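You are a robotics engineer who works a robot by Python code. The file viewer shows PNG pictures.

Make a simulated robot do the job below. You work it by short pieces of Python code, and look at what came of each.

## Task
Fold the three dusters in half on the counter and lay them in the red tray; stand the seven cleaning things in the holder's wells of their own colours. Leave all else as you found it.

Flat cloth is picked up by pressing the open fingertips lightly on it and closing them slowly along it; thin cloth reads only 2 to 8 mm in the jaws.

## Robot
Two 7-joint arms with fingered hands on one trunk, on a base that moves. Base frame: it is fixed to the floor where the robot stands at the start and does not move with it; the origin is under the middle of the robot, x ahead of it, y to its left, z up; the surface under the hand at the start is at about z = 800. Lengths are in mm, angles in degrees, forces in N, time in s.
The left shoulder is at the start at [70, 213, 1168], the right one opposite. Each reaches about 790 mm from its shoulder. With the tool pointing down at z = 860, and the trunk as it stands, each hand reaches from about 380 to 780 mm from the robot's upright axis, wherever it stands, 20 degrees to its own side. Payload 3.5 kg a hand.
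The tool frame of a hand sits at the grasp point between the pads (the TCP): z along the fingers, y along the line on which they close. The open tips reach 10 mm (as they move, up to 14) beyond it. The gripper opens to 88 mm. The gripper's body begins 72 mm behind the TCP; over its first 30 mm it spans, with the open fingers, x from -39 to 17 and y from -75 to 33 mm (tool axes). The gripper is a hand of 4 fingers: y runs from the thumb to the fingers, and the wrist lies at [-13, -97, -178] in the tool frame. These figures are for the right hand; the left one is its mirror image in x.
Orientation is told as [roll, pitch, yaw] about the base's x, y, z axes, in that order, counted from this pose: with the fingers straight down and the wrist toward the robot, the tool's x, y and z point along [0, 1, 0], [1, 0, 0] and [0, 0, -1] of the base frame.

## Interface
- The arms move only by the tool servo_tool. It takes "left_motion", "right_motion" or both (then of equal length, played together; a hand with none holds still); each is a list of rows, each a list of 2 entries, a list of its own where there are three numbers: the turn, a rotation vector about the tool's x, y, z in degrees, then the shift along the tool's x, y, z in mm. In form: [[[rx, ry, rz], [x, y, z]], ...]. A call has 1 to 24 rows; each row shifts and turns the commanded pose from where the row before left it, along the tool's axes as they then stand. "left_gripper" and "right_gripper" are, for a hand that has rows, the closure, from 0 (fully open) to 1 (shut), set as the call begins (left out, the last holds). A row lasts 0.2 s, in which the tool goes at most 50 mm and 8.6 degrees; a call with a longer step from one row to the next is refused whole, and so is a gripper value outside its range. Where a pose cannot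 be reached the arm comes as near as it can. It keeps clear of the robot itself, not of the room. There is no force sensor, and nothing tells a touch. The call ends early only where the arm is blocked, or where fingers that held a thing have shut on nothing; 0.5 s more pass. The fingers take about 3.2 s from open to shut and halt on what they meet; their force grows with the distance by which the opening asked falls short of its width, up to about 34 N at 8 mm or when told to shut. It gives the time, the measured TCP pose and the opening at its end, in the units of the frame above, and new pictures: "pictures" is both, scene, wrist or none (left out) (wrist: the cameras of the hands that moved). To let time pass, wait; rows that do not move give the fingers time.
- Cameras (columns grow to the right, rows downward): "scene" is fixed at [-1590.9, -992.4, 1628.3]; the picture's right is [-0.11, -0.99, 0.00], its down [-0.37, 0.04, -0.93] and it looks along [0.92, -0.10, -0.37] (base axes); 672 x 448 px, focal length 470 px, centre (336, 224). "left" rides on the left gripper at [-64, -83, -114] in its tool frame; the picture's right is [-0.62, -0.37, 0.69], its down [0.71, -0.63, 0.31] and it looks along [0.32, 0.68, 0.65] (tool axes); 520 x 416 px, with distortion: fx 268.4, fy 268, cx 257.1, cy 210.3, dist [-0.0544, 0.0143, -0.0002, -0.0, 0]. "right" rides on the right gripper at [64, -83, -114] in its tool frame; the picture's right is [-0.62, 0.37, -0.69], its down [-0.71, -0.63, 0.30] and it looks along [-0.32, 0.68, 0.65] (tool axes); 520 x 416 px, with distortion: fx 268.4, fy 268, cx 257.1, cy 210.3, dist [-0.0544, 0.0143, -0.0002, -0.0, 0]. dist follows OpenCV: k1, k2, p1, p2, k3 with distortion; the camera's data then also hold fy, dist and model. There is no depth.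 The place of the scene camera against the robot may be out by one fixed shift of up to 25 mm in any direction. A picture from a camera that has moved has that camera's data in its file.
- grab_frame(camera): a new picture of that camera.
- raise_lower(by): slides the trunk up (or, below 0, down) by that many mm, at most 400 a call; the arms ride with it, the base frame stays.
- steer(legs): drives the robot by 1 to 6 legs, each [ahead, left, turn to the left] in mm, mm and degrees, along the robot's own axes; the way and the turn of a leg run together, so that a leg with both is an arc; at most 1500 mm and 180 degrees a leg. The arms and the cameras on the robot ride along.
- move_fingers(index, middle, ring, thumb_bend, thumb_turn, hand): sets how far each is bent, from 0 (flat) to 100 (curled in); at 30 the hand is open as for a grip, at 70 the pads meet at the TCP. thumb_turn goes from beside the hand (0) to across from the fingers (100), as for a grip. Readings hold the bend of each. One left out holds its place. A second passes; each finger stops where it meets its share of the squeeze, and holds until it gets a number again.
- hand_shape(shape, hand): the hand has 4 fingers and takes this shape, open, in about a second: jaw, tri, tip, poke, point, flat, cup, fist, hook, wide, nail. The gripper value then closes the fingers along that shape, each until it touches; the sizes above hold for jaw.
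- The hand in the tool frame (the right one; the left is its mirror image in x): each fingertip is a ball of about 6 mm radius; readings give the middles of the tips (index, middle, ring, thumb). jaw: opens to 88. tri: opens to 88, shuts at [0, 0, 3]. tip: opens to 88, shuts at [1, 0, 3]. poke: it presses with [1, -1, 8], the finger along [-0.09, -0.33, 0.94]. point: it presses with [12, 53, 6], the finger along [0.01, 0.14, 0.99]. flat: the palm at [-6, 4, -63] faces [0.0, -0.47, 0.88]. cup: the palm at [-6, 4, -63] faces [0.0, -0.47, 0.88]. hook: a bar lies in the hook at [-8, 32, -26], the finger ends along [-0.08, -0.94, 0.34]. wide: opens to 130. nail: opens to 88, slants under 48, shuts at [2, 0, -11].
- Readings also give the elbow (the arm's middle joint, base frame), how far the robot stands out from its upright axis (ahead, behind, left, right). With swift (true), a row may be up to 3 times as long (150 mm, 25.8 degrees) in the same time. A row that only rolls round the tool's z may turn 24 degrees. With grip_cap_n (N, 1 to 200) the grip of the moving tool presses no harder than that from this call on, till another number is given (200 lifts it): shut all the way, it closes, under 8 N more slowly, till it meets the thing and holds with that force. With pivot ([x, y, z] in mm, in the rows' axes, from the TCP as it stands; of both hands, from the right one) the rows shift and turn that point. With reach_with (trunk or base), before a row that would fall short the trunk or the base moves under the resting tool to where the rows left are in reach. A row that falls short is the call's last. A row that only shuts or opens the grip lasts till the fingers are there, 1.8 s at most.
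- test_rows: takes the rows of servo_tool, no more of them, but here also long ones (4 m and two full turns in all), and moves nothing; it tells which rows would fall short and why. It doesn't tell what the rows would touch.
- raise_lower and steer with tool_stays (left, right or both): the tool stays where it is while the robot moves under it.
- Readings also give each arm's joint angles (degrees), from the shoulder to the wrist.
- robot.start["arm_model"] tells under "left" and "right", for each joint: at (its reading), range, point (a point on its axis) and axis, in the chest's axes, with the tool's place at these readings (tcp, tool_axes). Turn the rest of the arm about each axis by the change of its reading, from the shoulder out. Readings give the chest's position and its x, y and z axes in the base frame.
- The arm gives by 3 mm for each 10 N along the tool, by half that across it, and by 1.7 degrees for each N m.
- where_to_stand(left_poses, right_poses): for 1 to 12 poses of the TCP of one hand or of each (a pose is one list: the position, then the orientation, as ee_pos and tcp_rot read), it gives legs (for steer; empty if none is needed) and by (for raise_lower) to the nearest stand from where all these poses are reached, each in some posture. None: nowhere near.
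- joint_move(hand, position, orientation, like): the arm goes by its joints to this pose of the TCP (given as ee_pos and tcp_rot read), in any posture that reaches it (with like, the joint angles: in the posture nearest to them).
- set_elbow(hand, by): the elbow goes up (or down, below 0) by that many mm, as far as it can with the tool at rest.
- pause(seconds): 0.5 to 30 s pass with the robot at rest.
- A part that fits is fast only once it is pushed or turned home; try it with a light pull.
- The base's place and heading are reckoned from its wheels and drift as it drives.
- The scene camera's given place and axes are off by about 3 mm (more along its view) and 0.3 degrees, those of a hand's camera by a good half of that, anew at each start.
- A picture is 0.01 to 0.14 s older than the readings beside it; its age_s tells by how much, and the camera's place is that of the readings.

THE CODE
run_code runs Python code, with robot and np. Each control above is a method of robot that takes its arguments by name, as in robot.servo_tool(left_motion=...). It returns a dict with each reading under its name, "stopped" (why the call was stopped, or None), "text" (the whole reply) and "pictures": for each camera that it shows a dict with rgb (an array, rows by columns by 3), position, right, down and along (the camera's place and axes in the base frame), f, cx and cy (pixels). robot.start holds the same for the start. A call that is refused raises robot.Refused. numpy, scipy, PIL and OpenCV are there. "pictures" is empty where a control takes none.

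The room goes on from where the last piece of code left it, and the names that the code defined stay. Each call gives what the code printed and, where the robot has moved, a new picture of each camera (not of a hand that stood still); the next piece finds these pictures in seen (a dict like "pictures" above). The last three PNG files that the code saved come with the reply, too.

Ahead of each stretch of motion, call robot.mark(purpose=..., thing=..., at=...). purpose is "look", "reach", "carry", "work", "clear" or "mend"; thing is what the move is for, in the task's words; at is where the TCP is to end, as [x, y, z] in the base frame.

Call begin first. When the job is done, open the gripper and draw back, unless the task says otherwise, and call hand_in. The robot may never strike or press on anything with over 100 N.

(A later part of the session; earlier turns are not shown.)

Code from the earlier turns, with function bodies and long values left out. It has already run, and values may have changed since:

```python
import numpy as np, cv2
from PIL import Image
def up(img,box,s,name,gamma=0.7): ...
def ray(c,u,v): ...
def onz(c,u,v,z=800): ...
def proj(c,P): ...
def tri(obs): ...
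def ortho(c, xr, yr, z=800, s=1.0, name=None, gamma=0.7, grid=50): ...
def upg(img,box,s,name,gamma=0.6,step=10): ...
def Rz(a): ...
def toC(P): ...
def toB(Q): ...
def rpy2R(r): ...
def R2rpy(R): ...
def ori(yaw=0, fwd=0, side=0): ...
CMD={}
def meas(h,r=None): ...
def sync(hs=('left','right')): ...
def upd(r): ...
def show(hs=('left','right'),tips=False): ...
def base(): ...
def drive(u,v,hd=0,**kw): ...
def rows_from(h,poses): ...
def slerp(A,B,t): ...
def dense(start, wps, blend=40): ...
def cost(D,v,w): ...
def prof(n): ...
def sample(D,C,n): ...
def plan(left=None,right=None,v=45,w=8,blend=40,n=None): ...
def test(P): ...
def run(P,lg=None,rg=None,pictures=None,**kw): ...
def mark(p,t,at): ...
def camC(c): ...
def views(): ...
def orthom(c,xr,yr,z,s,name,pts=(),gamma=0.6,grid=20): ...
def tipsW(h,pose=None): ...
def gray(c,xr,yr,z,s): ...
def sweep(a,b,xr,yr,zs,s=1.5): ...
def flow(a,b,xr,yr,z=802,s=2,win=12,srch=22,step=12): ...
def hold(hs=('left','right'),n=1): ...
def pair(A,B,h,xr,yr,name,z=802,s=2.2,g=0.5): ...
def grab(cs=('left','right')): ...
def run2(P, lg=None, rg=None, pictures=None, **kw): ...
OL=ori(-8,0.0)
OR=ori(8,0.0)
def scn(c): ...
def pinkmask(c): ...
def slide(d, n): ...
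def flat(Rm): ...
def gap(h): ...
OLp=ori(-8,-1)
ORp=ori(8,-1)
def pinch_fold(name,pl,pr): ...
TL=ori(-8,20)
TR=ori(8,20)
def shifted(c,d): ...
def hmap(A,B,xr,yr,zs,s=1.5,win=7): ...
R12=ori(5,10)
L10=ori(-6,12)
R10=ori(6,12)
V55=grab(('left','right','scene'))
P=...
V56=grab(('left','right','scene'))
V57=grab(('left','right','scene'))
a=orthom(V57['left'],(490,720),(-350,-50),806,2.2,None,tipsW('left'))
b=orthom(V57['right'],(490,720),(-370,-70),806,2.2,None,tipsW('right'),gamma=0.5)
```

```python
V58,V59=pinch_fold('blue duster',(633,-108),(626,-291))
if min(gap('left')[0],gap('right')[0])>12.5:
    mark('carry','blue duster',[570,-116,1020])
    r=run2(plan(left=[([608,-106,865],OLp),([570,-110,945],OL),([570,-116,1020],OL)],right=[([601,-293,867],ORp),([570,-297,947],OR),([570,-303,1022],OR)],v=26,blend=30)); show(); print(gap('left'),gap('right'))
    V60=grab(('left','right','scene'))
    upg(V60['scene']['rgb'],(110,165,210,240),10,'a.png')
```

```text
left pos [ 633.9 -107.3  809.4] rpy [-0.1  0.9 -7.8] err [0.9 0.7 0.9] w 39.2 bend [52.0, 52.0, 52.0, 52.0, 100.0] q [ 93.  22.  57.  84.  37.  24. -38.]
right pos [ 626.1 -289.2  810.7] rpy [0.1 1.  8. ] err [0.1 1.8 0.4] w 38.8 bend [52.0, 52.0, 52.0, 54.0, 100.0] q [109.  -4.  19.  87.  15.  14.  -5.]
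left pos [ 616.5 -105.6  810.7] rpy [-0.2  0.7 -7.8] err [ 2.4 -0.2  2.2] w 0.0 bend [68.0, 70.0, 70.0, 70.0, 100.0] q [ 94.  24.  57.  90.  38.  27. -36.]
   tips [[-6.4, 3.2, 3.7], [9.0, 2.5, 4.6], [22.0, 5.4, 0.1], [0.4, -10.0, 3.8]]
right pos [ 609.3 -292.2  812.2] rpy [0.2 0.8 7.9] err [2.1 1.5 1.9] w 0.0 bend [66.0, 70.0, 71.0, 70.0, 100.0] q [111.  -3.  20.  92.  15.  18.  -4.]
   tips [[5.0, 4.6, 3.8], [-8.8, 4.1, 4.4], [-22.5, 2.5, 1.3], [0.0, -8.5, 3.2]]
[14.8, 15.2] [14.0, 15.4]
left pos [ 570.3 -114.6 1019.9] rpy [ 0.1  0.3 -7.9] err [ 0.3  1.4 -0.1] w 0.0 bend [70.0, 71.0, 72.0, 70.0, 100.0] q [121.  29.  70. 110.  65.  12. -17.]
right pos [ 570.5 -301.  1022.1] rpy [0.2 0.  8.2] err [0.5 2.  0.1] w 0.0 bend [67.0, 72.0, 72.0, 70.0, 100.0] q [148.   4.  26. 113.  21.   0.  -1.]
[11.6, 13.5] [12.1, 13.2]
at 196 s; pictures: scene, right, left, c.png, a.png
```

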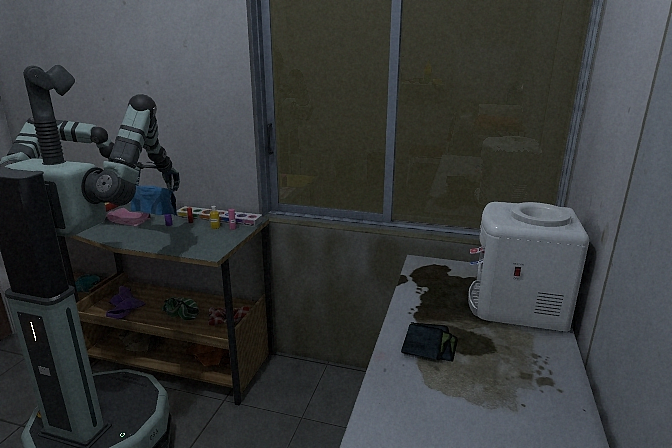

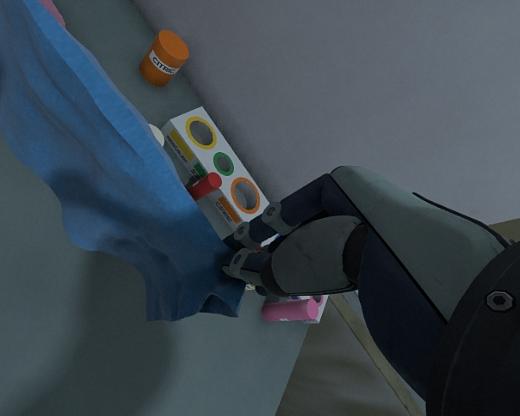

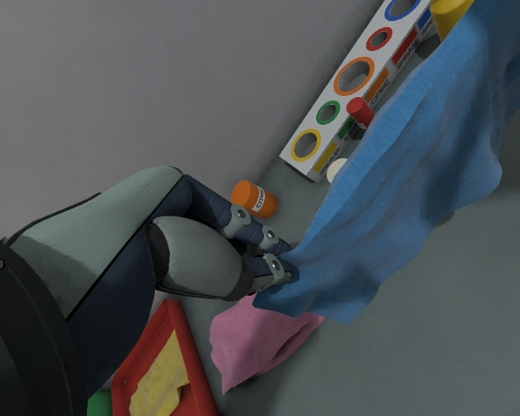

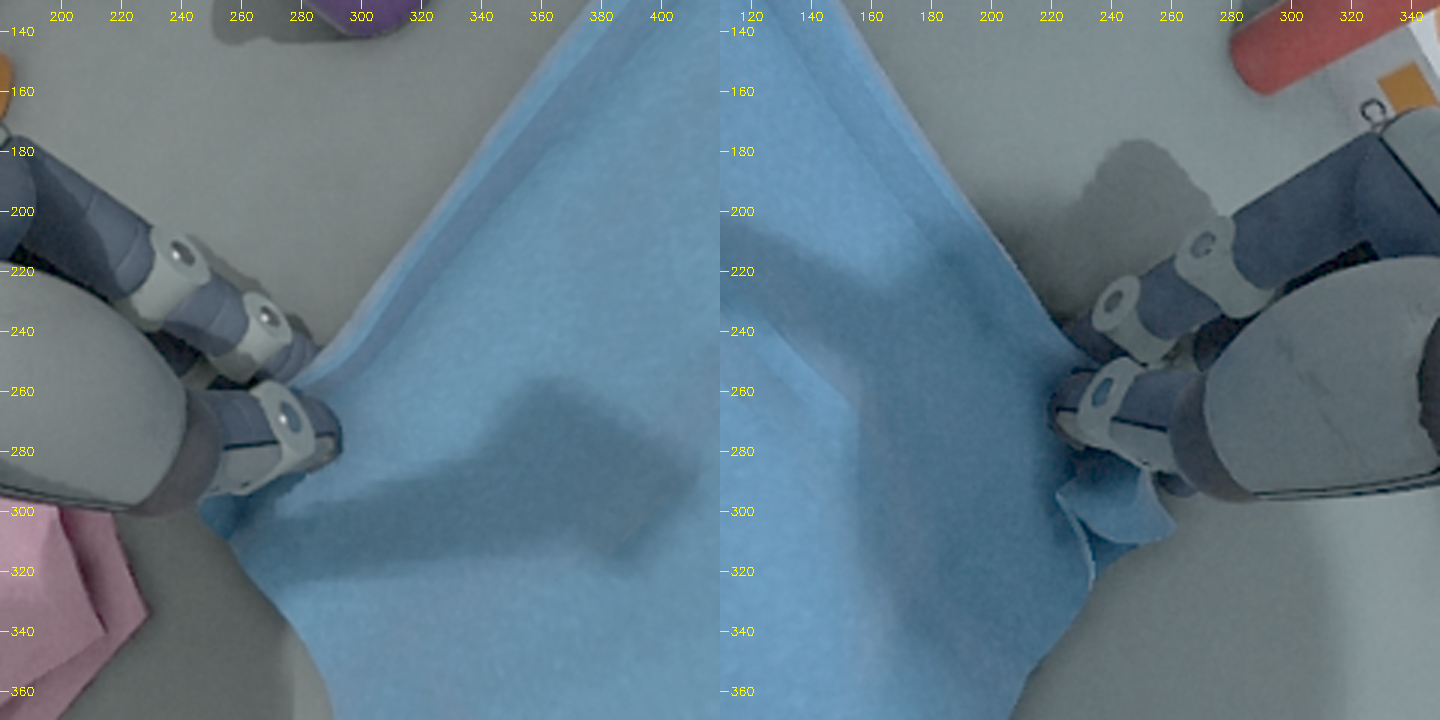

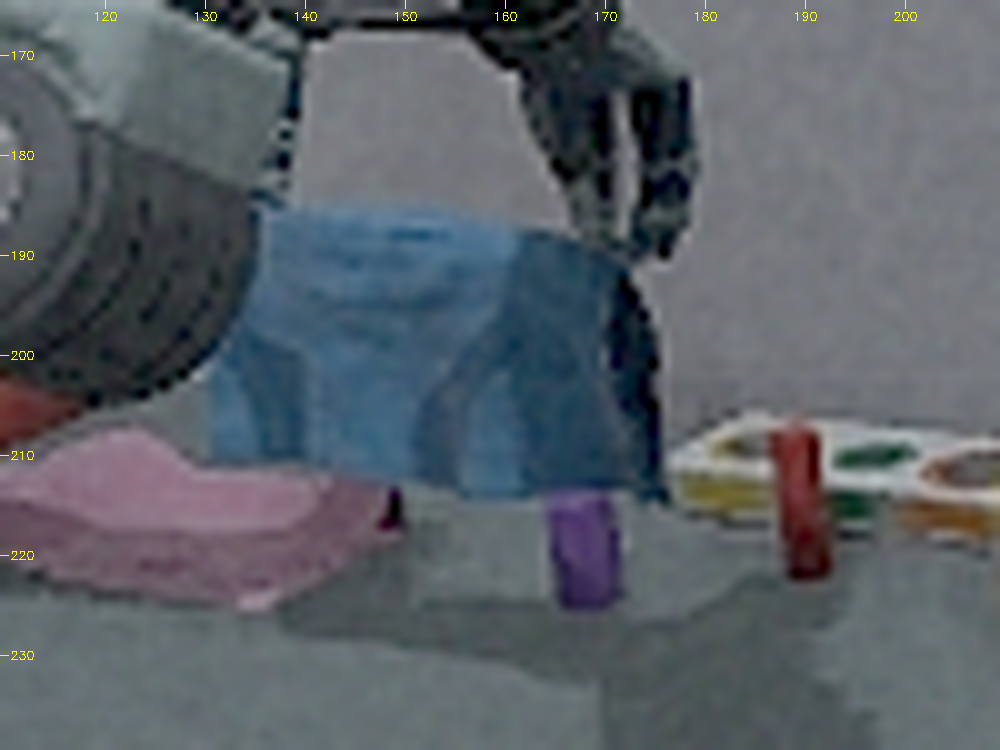

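```python
mark('carry','blue duster',[648,465,1020])
r=drive(128,380,0); show(); print(gap('left'),gap('right'))
V61=grab(('left','right','scene'))
a=orthom(V61['left'],(560,940),(180,560),836,1.7,None);b=orthom(V61['right'],(560,940),(160,540),836,1.7,None,gamma=0.5)
Image.fromarray(np.hstack([a,b])).save('a.png')
upg(V61['scene']['rgb'],(25,150,135,230),11,'c.png')
```

```text
base [120.1 390.7   0.6]
left pos [ 640.8  493.1 1019.8] rpy [-0.2  0.1 -7.1] err [0. 0. 0.] w 0.0 bend [70.0, 71.0, 72.0, 70.0, 100.0] q [121.  29.  70. 110.  65.  12. -17.]
right pos [ 642.9  306.8 1022.4] rpy [ 0.2 -0.1  9. ] err [0. 0. 0.] w 0.0 bend [67.0, 72.0, 72.0, 70.0, 100.0] q [148.   4.  26. 113.  21.   0.  -1.]
[11.6, 13.5] [12.1, 13.2]
at 200 s; pictures: scene, right, left, a.png, c.png
```

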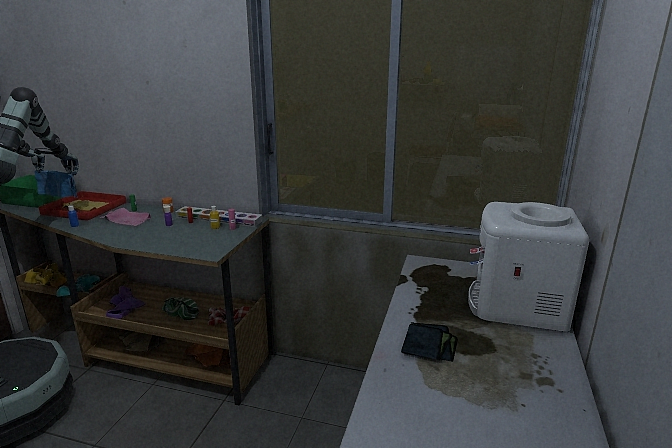

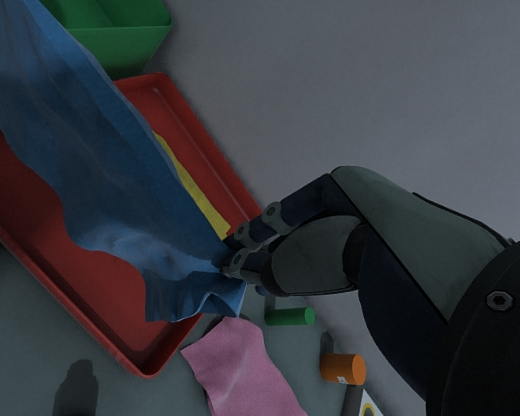

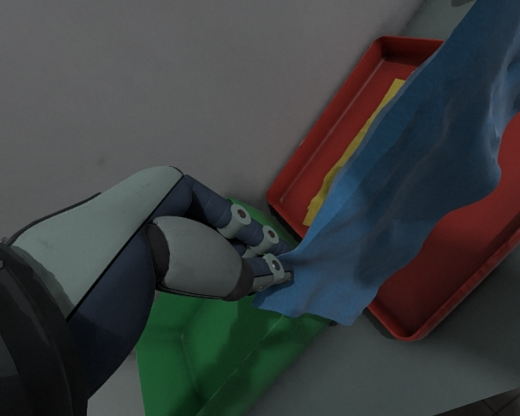

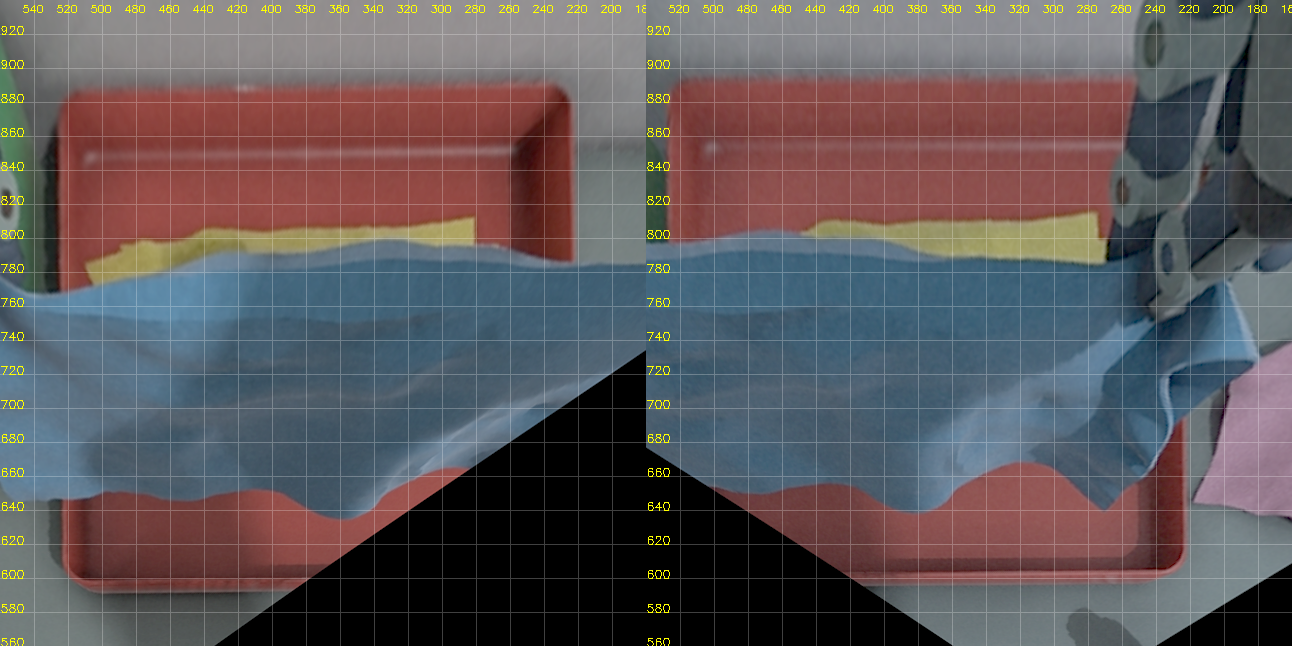

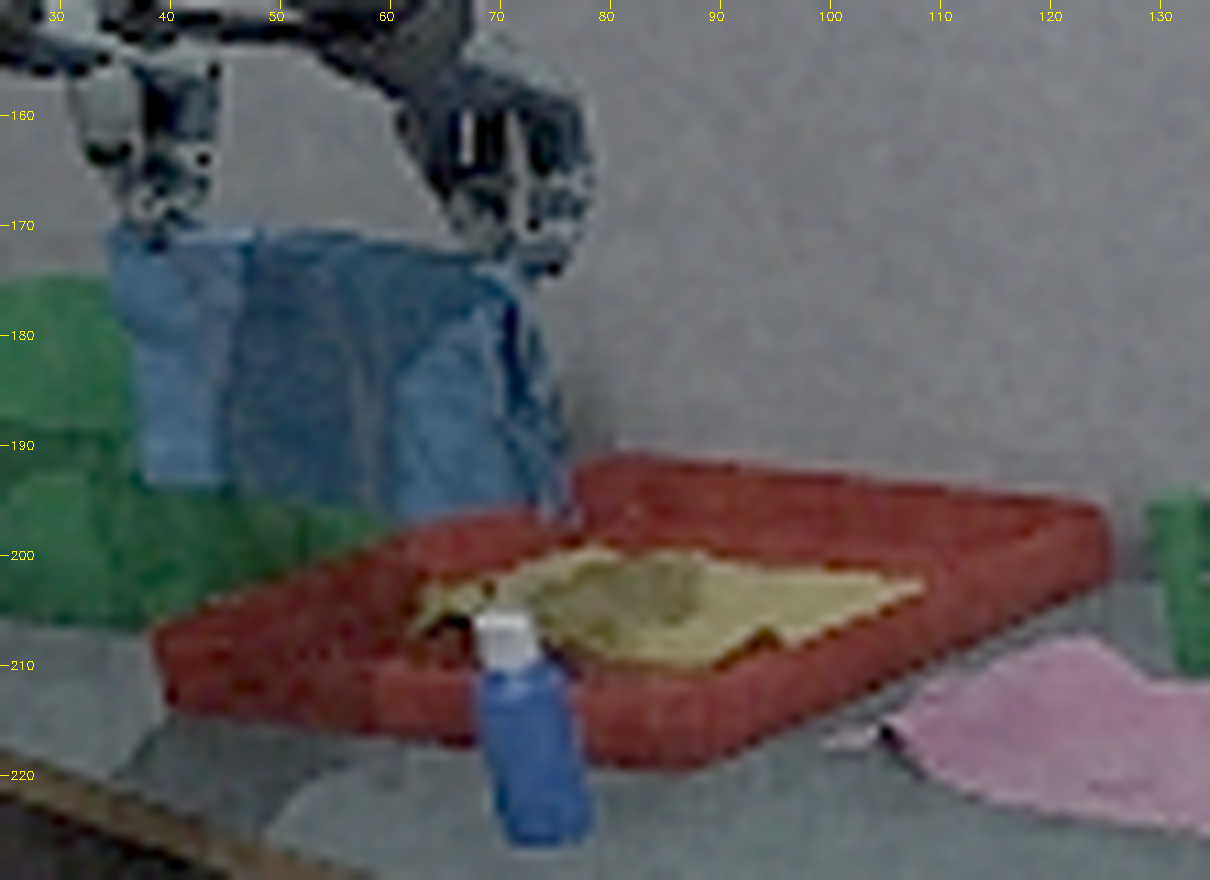

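```python
show(tips=True)
print(base())
import inspect
V62=grab(('left','right','scene'))
from PIL import Image
print(V62.keys())
Image.fromarray(np.hstack([V62['left']['rgb'],V62['right']['rgb']])).save('a.png')
Image.fromarray(V62['scene']['rgb']).resize((1344,896),Image.LANCZOS).save('b.png')
```

```text
left pos [ 640.8  493.1 1019.8] rpy [-0.2  0.1 -7.1] err [0. 0. 0.] w 0.0 bend [70.0, 71.0, 72.0, 70.0, 100.0] q [121.  29.  70. 110.  65.  12. -17.]
   tips [[-6.1, 2.2, 3.4], [9.6, 1.3, 4.3], [23.6, -1.1, -0.3], [-0.2, -7.8, 2.7]]
right pos [ 642.9  306.8 1022.4] rpy [ 0.2 -0.1  9. ] err [0. 0. 0.] w 0.0 bend [67.0, 72.0, 72.0, 70.0, 100.0] q [148.   4.  26. 113.  21.   0.  -1.]
   tips [[7.8, 5.1, 3.7], [-10.3, -1.0, 3.5], [-22.6, -0.7, 0.0], [2.1, -5.5, 2.3]]
(np.float64(120.12533702418693), np.float64(390.7110868721612), 0.6000000000000014)
dict_keys(['left', 'right', 'scene'])
at 200 s; pictures: a.png, b.png
```

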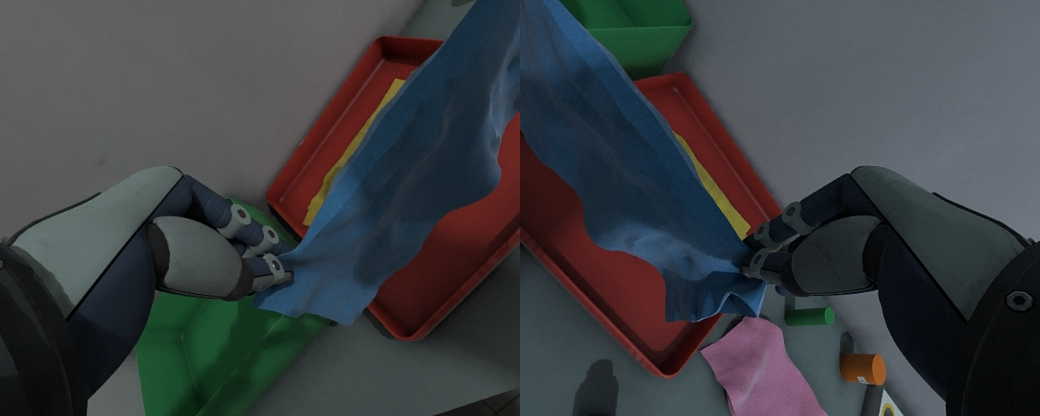

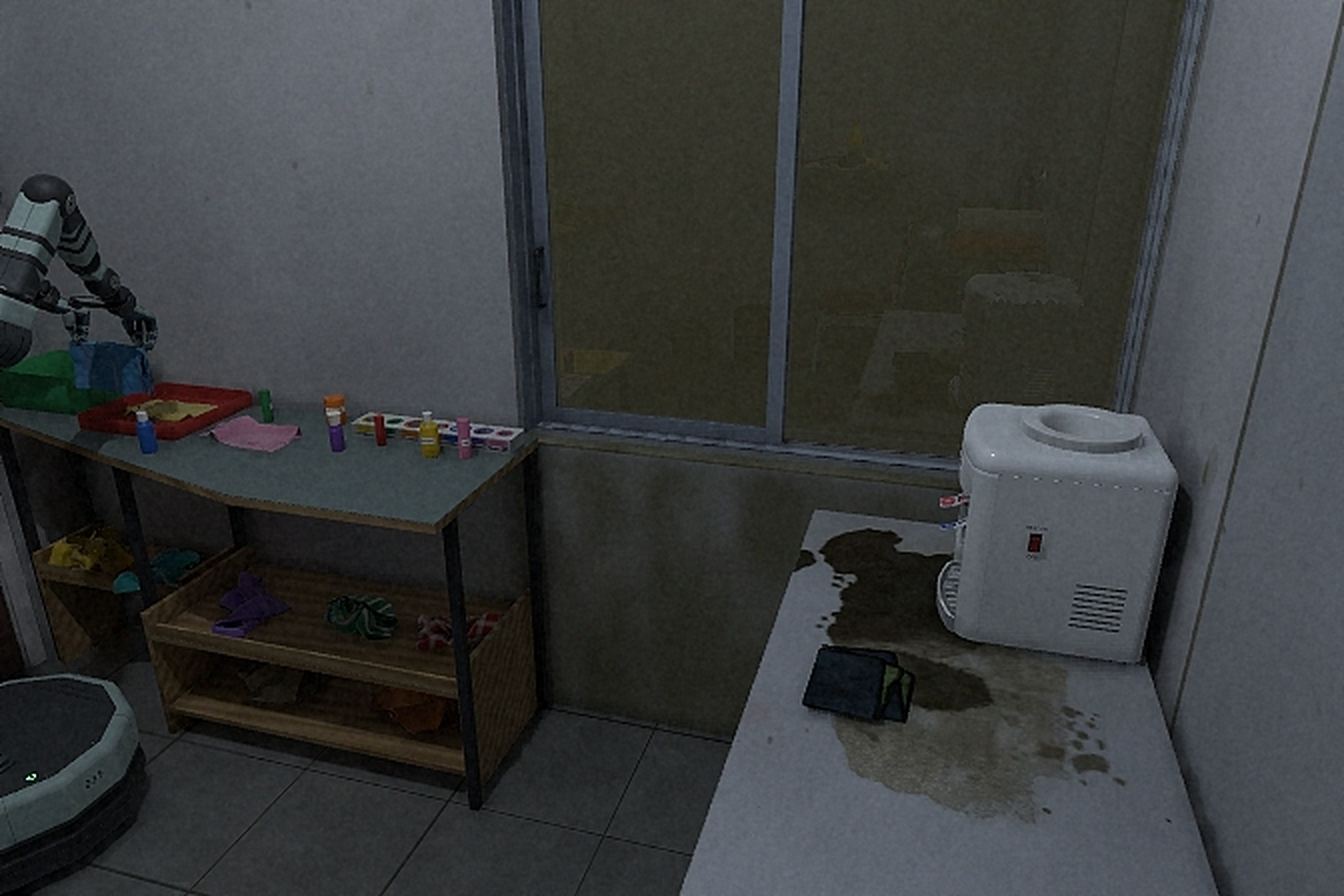

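```python
mark('carry','blue duster',(735,372,845))
RL=CMD['left'][1]; RR=CMD['right'][1]
P=plan(left=[((640,470,985),RL),((638,465,942),RL)],right=[((642,284,987),RR),((640,279,944),RR)],v=25)
print(test(P))
r=run2(P)
show(tips=True)
V63=grab(('left','right','scene'))
Image.fromarray(np.hstack([V63['left']['rgb'],V63['right']['rgb']])).resize((1560,624),Image.LANCZOS).save('a.png')
upg(V63['scene']['rgb'],(0,150,170,250),7,'b.png',0.7,20)
```

```text
5 rows: every row is in reach
left fingertips at the last pose, as now bent (base frame): [[767.0, 181.0, 939.0], [774.0, 195.0, 937.0], [778.0, 208.0, 942.0], [761.0, 191.0, 939.0]]
right fingertips at the last pose, as now bent (base frame): [[705.0, 21.0, 940.0], [695.0, 5.0, 941.0], [692.0, -8.0, 944.0], [694.0, 18.0, 941.0]]
{'stopped': None, 'text': 'every row is in reach\nleft fingertips at the last pose, as now bent (base frame): [[767.0, 181.0, 939.0], [774.0, 195.0, 937.0], [778.0, 208.0, 942.0], [761.0, 191.0, 939.0]]\nright fingertips at the last pose, as now bent (base frame): [[705.0, 21.0, 940.0], [695.0, 5.0, 941.0], [692.0, -8.0, 944.0], [694.0, 18.0, 941.0]]', 'every row is in reach': '', 'left fingertips at the last pose, as now bent (base frame)': [[767.0, 181.0, 939.0], [774.0, 195.0, 937.0], [778.0, 208.0, 942.0], [761.0, 191.0, 939.0]], 'right fingertips at the last pose, as now bent (base frame)': [[705.0, 21.0, 940.0], [695.0, 5.0, 941.0], [692.0, -8.0, 944.0], [694.0, 18.0, 941.0]], 'pictures': {}}
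left pos [637.5 466.5 942.1] rpy [-0.3  0.2 -7. ] err [-0.5  1.5  0.1] w 0.0 bend [70.0, 71.0, 72.0, 70.0, 100.0] q [112.  23.  65. 109.  59.  22. -14.]
   tips [[-6.1, 2.2, 3.4], [9.6, 1.3, 4.3], [23.6, -1.1, -0.3], [-0.2, -7.8, 2.7]]
right pos [640.  280.7 944. ] rpy [0.1 0.  8.9] err [0.  1.7 0. ] w 0.0 bend [67.0, 72.0, 72.0, 70.0, 100.0] q [137.   6.  21. 116.  17.  14.  -4.]
   tips [[7.8, 5.1, 3.7], [-10.3, -1.0, 3.5], [-22.6, -0.7, 0.0], [2.1, -5.5, 2.3]]
at 202 s; pictures: scene, right, left, a.png, b.png
```

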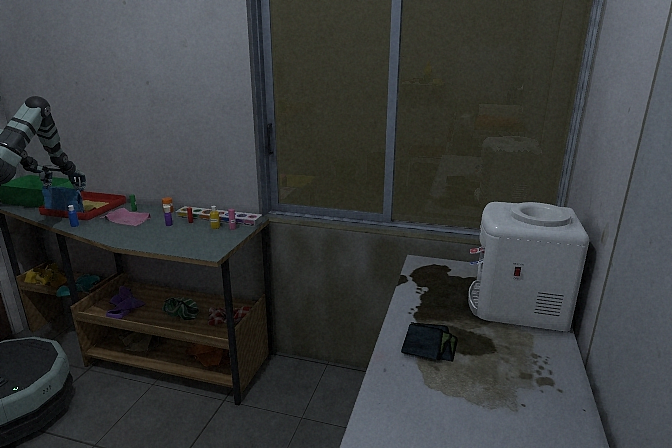

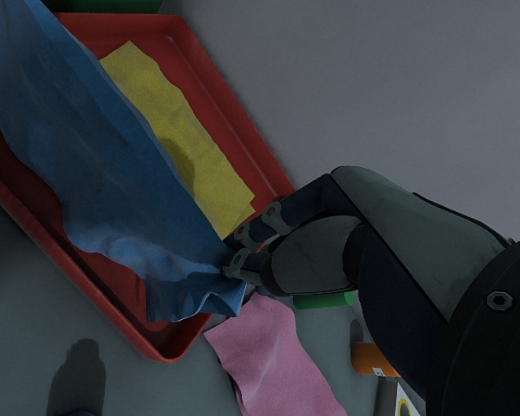

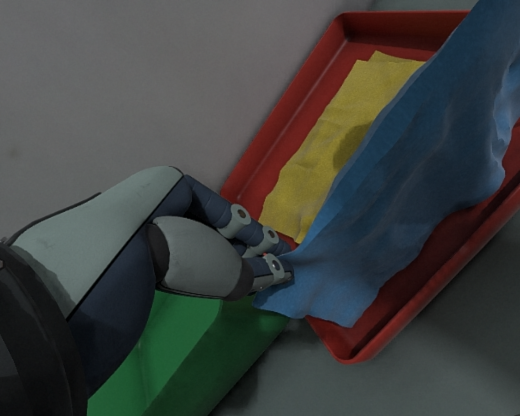

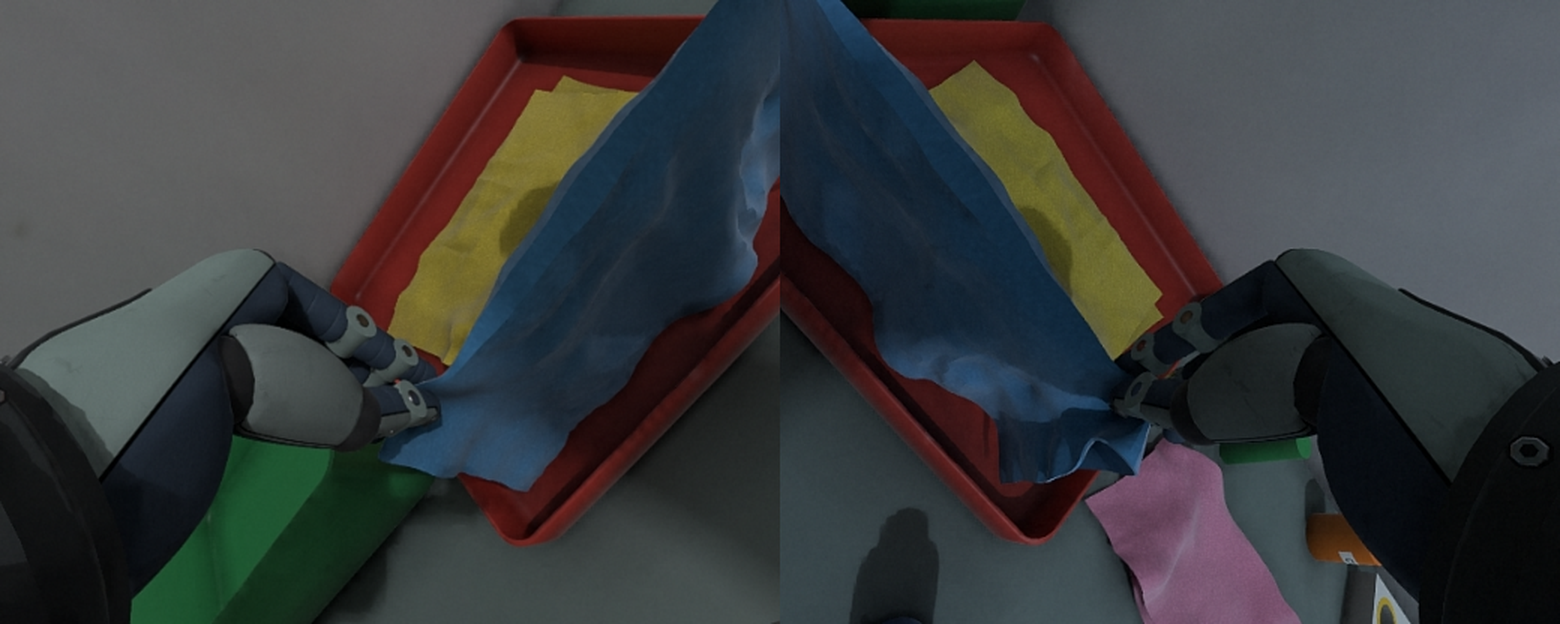

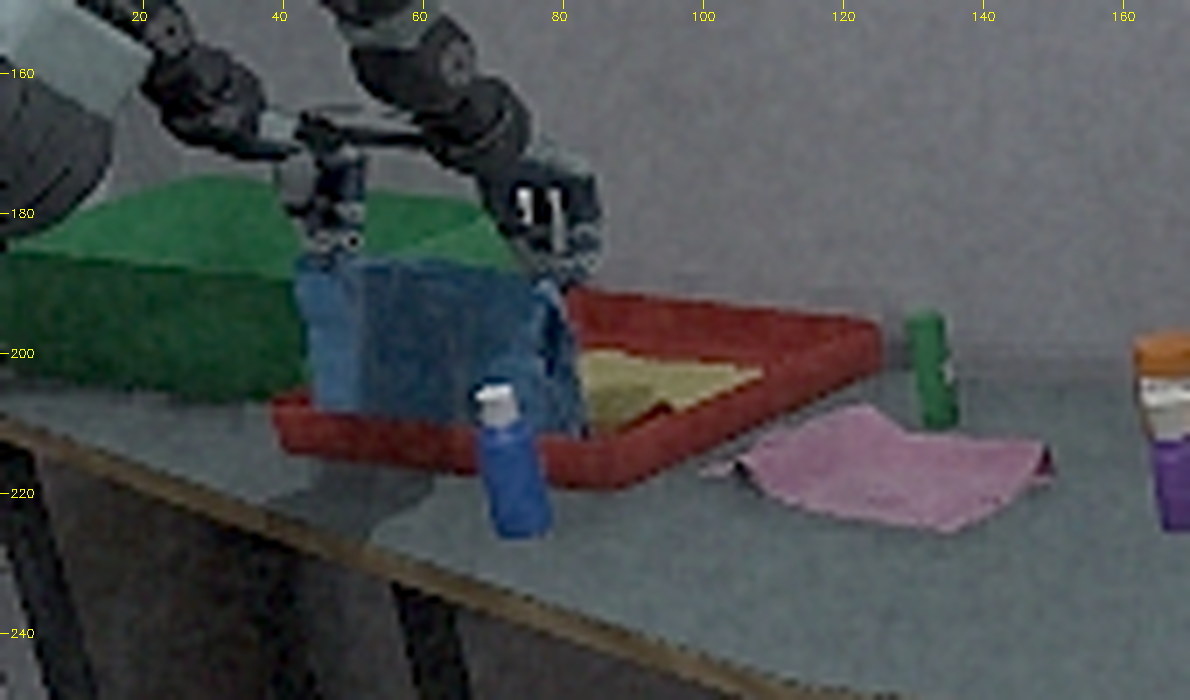

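```python
P=plan(left=[((650,465,916),RL),((700,465,878),RL),((738,465,846),RL)],right=[((652,279,918),RR),((702,279,880),RR),((740,279,848),RR)],v=18,blend=20)
t=test(P)
r=run2(P)
show(tips=True)
V64=grab(('left','right','scene'))
Image.fromarray(np.hstack([V64['left']['rgb'],V64['right']['rgb']])).resize((1560,624),Image.LANCZOS).save('a.png')
upg(V64['scene']['rgb'],(0,150,170,250),7,'b.png',0.7,20)
```

```text
10 rows: every row is in reach
left fingertips at the last pose, as now bent (base frame): [[859.0, 143.0, 843.0], [866.0, 157.0, 841.0], [871.0, 169.0, 846.0], [853.0, 153.0, 843.0]]
right fingertips at the last pose, as now bent (base frame): [[798.0, -17.0, 844.0], [788.0, -33.0, 845.0], [785.0, -46.0, 848.0], [787.0, -21.0, 845.0]]
left pos [737.9 466.9 846.2] rpy [-0.3  0.2 -7. ] err [-0.1  1.9  0.2] w 0.0 bend [70.0, 71.0, 72.0, 70.0, 100.0] q [ 97.  14.  58.  76.  40.  17. -35.]
   tips [[-6.1, 2.2, 3.4], [9.6, 1.3, 4.3], [23.6, -1.1, -0.3], [-0.2, -7.2, 4.0]]
right pos [740.4 280.1 847.8] rpy [-0.1  0.   8.9] err [ 0.4  1.1 -0.2] w 0.0 bend [67.0, 72.0, 72.0, 70.0, 100.0] q [113.   2.  17.  83.  11.   7. -11.]
   tips [[7.9, 3.9, 4.4], [-10.3, -1.0, 3.5], [-22.6, -0.7, 0.0], [2.1, -5.5, 2.3]]
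at 204 s; pictures: scene, right, left, a.png, b.png
```

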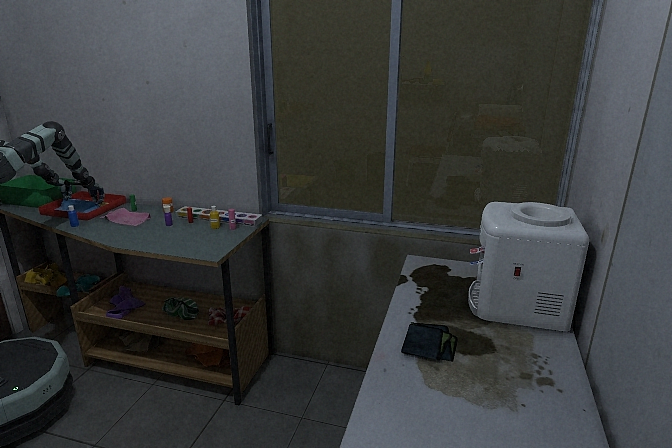

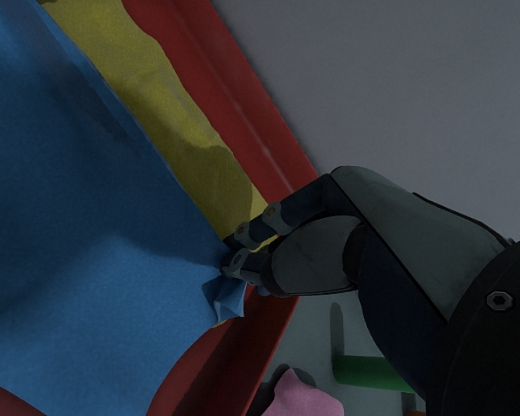

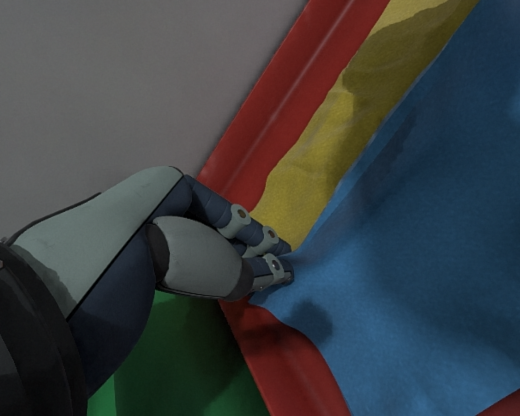

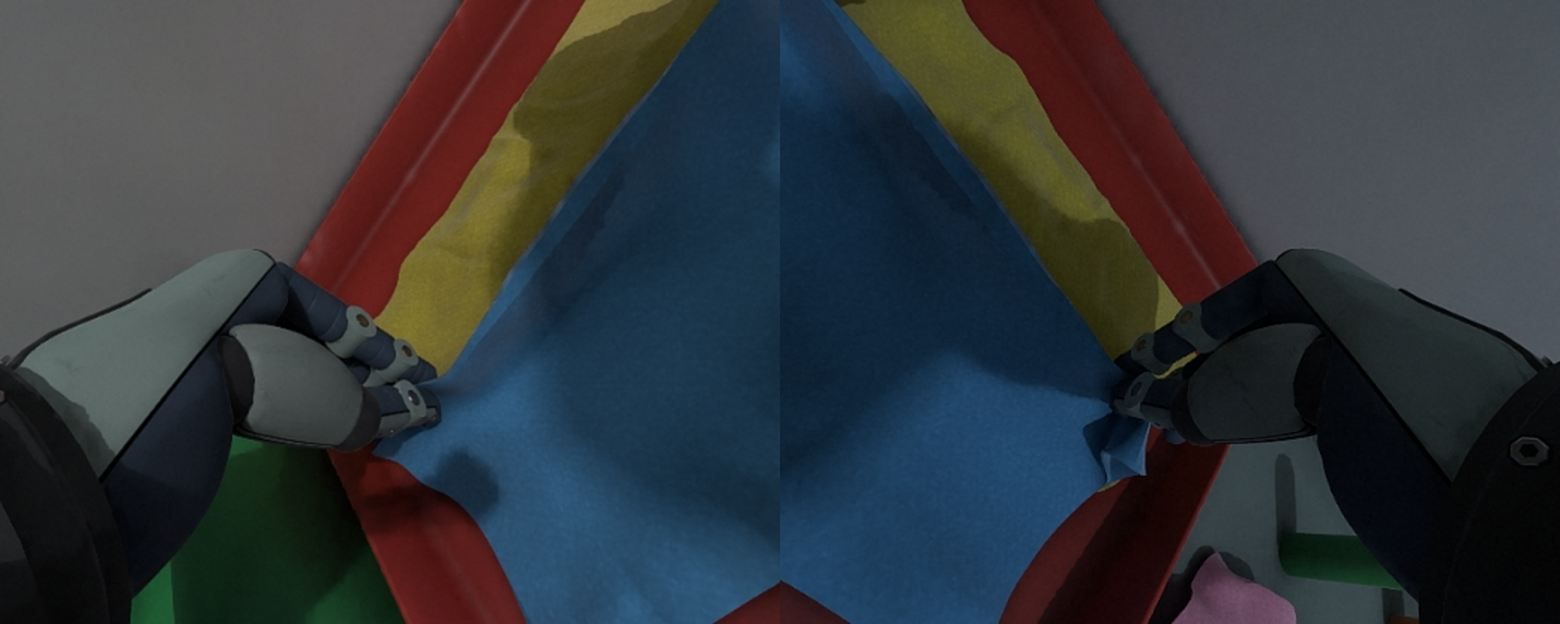

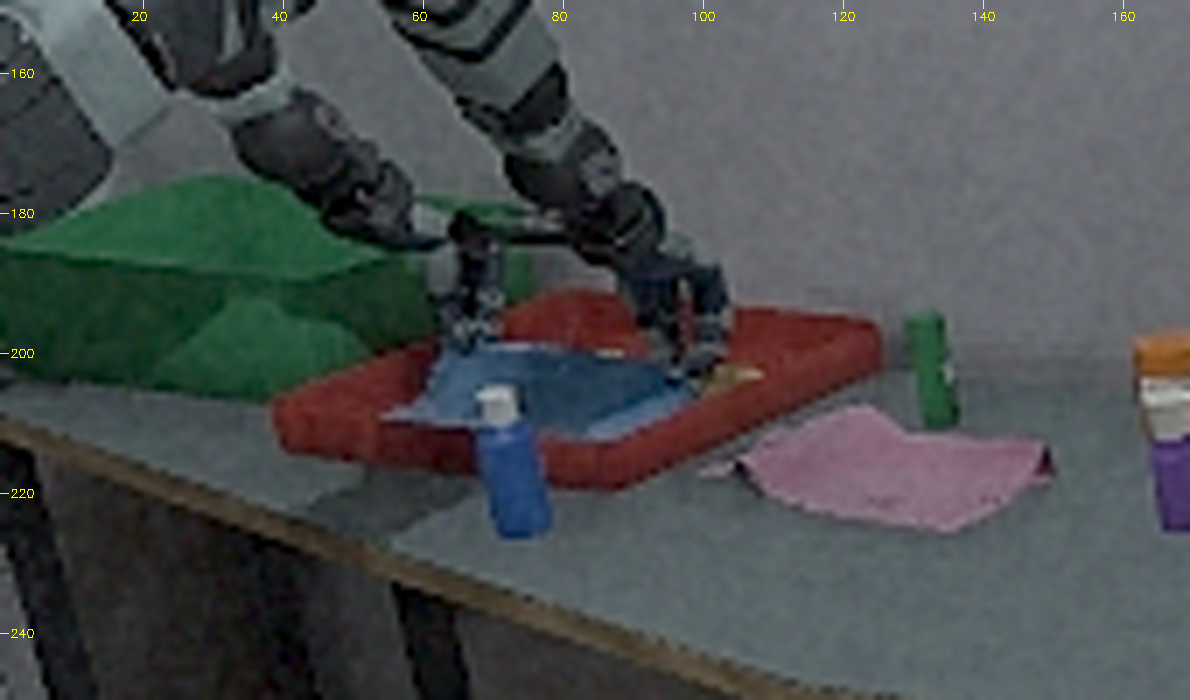

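```python
P=plan(left=[((745,465,835),RL)],right=[((747,279,837),RR)],n=1)
r=run2(P)
mark('clear','blue duster',(690,372,950))
r=run2(slide({'left':(3,0,3),'right':(3,0,3)},3),lg=0.55,rg=0.55)
show()
P=plan(left=[((748,465,880),RL),((690,465,950),RL)],right=[((750,279,882),RR),((690,279,950),RR)],v=30,blend=30)
r=run2(P)
show(tips=True)
V65=grab(('left','right','scene'))
Image.fromarray(np.hstack([V65['left']['rgb'],V65['right']['rgb']])).resize((1560,624),Image.LANCZOS).save('a.png')
upg(V65['scene']['rgb'],(0,150,170,250),7,'b.png',0.7,20)
```

```text
left pos [748.5 466.9 838.6] rpy [-0.3  0.2 -7. ] err [0.5 1.9 0.6] w 38.8 bend [51.0, 52.0, 52.0, 55.0, 100.0] q [ 95.  12.  57.  71.  39.  16. -36.]
right pos [749.9 280.1 839.6] rpy [0.3 0.1 8.9] err [-0.1  1.1 -0.4] w 38.4 bend [51.0, 52.0, 53.0, 54.0, 100.0] q [110.   2.  17.  79.  10.   5. -12.]
left pos [690.3 466.8 950.4] rpy [-0.3  0.2 -7. ] err [0.3 1.8 0.4] w 39.6 bend [51.0, 52.0, 52.0, 52.0, 100.0] q [111.  20.  64.  95.  55.  16. -24.]
   tips [[-5.7, 26.1, 3.4], [10.2, 26.3, 3.0], [23.3, 26.3, 0.1], [-0.2, -27.0, 2.6]]
right pos [689.7 280.4 950.2] rpy [ 0.1 -0.1  8.9] err [-0.3  1.4  0.2] w 39.2 bend [52.0, 52.0, 53.0, 53.0, 100.0] q [134.   5.  19. 103.  15.   6.  -7.]
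   tips [[4.7, 26.1, 4.1], [-8.0, 26.2, 2.4], [-23.6, 26.3, 0.1], [-0.3, -27.3, 1.5]]
at 209 s; pictures: scene, right, left, a.png, b.png
```

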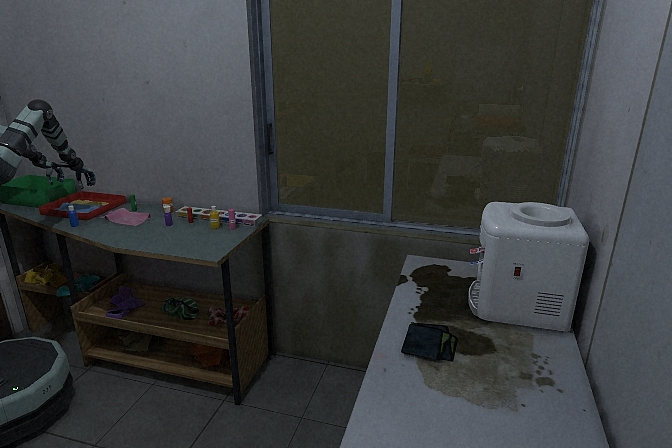

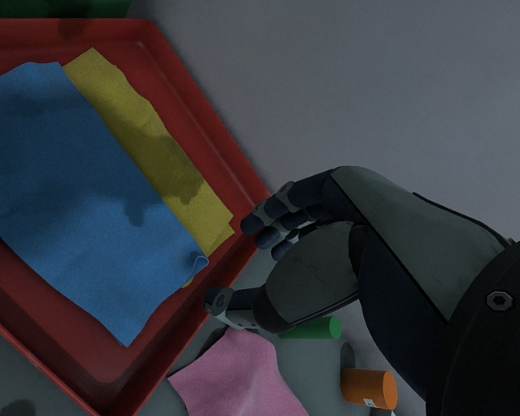

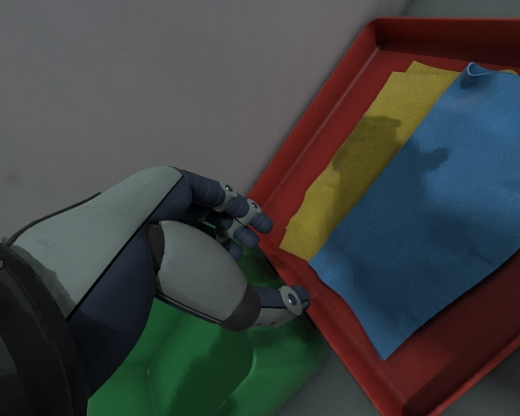

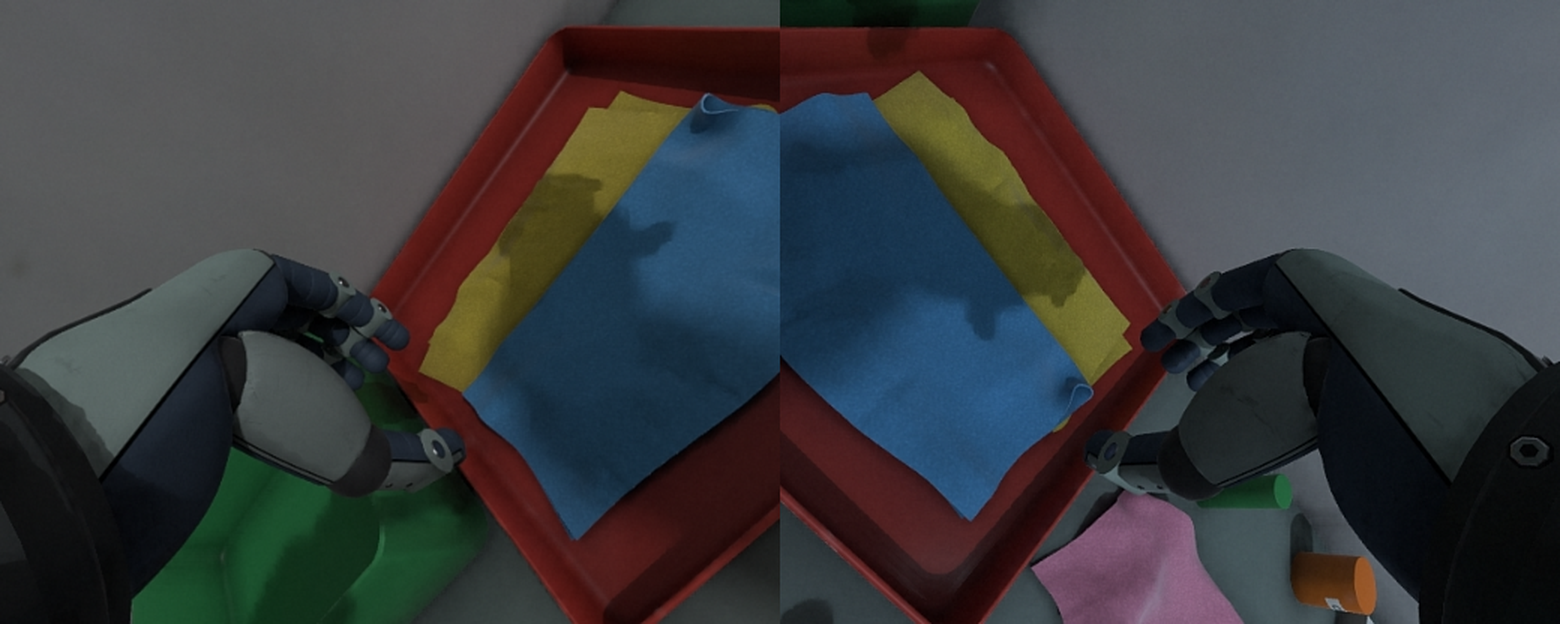

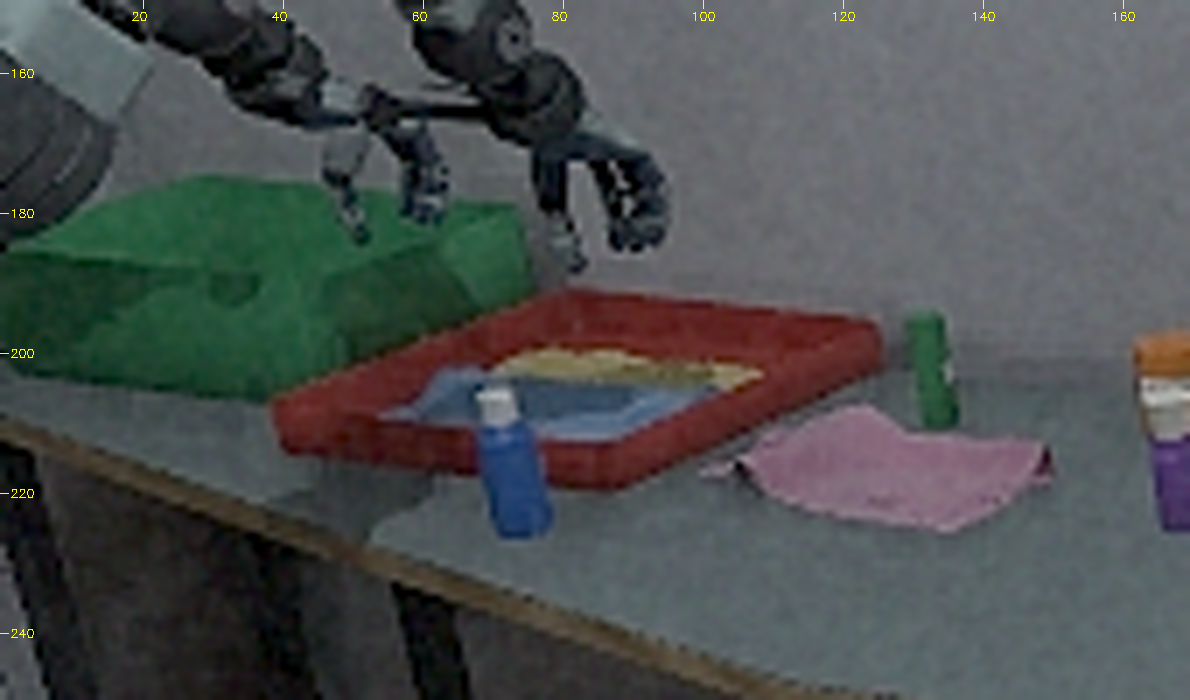

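```python
mark('reach','pink duster',(752,55,812))
r=drive(72,72,0)
print(base()); show()
V66=grab(('left','right','scene'))
a=orthom(V66['left'],(580,900),(-130,260),803,2.2,'l.png',gamma=0.6)
b=orthom(V66['right'],(580,900),(-130,260),803,2.2,'r.png',gamma=0.6)
```

```text
base [65.6 67.2 -0.2]
(np.float64(65.57151665821573), np.float64(67.20912291602485), -0.1999999999999993)
left pos [640.1 138.8 949.8] rpy [-0.4  0.2 -7.8] err [0. 0. 0.] w 39.6 bend [51.0, 52.0, 52.0, 52.0, 100.0] q [111.  20.  64.  95.  55.  16. -24.]
right pos [636.9 -47.6 949.9] rpy [0.  0.  8.2] err [0. 0. 0.] w 39.2 bend [52.0, 52.0, 53.0, 53.0, 100.0] q [134.   5.  19. 103.  15.   6.  -7.]
at 211 s; pictures: scene, right, left, l.png, r.png
```

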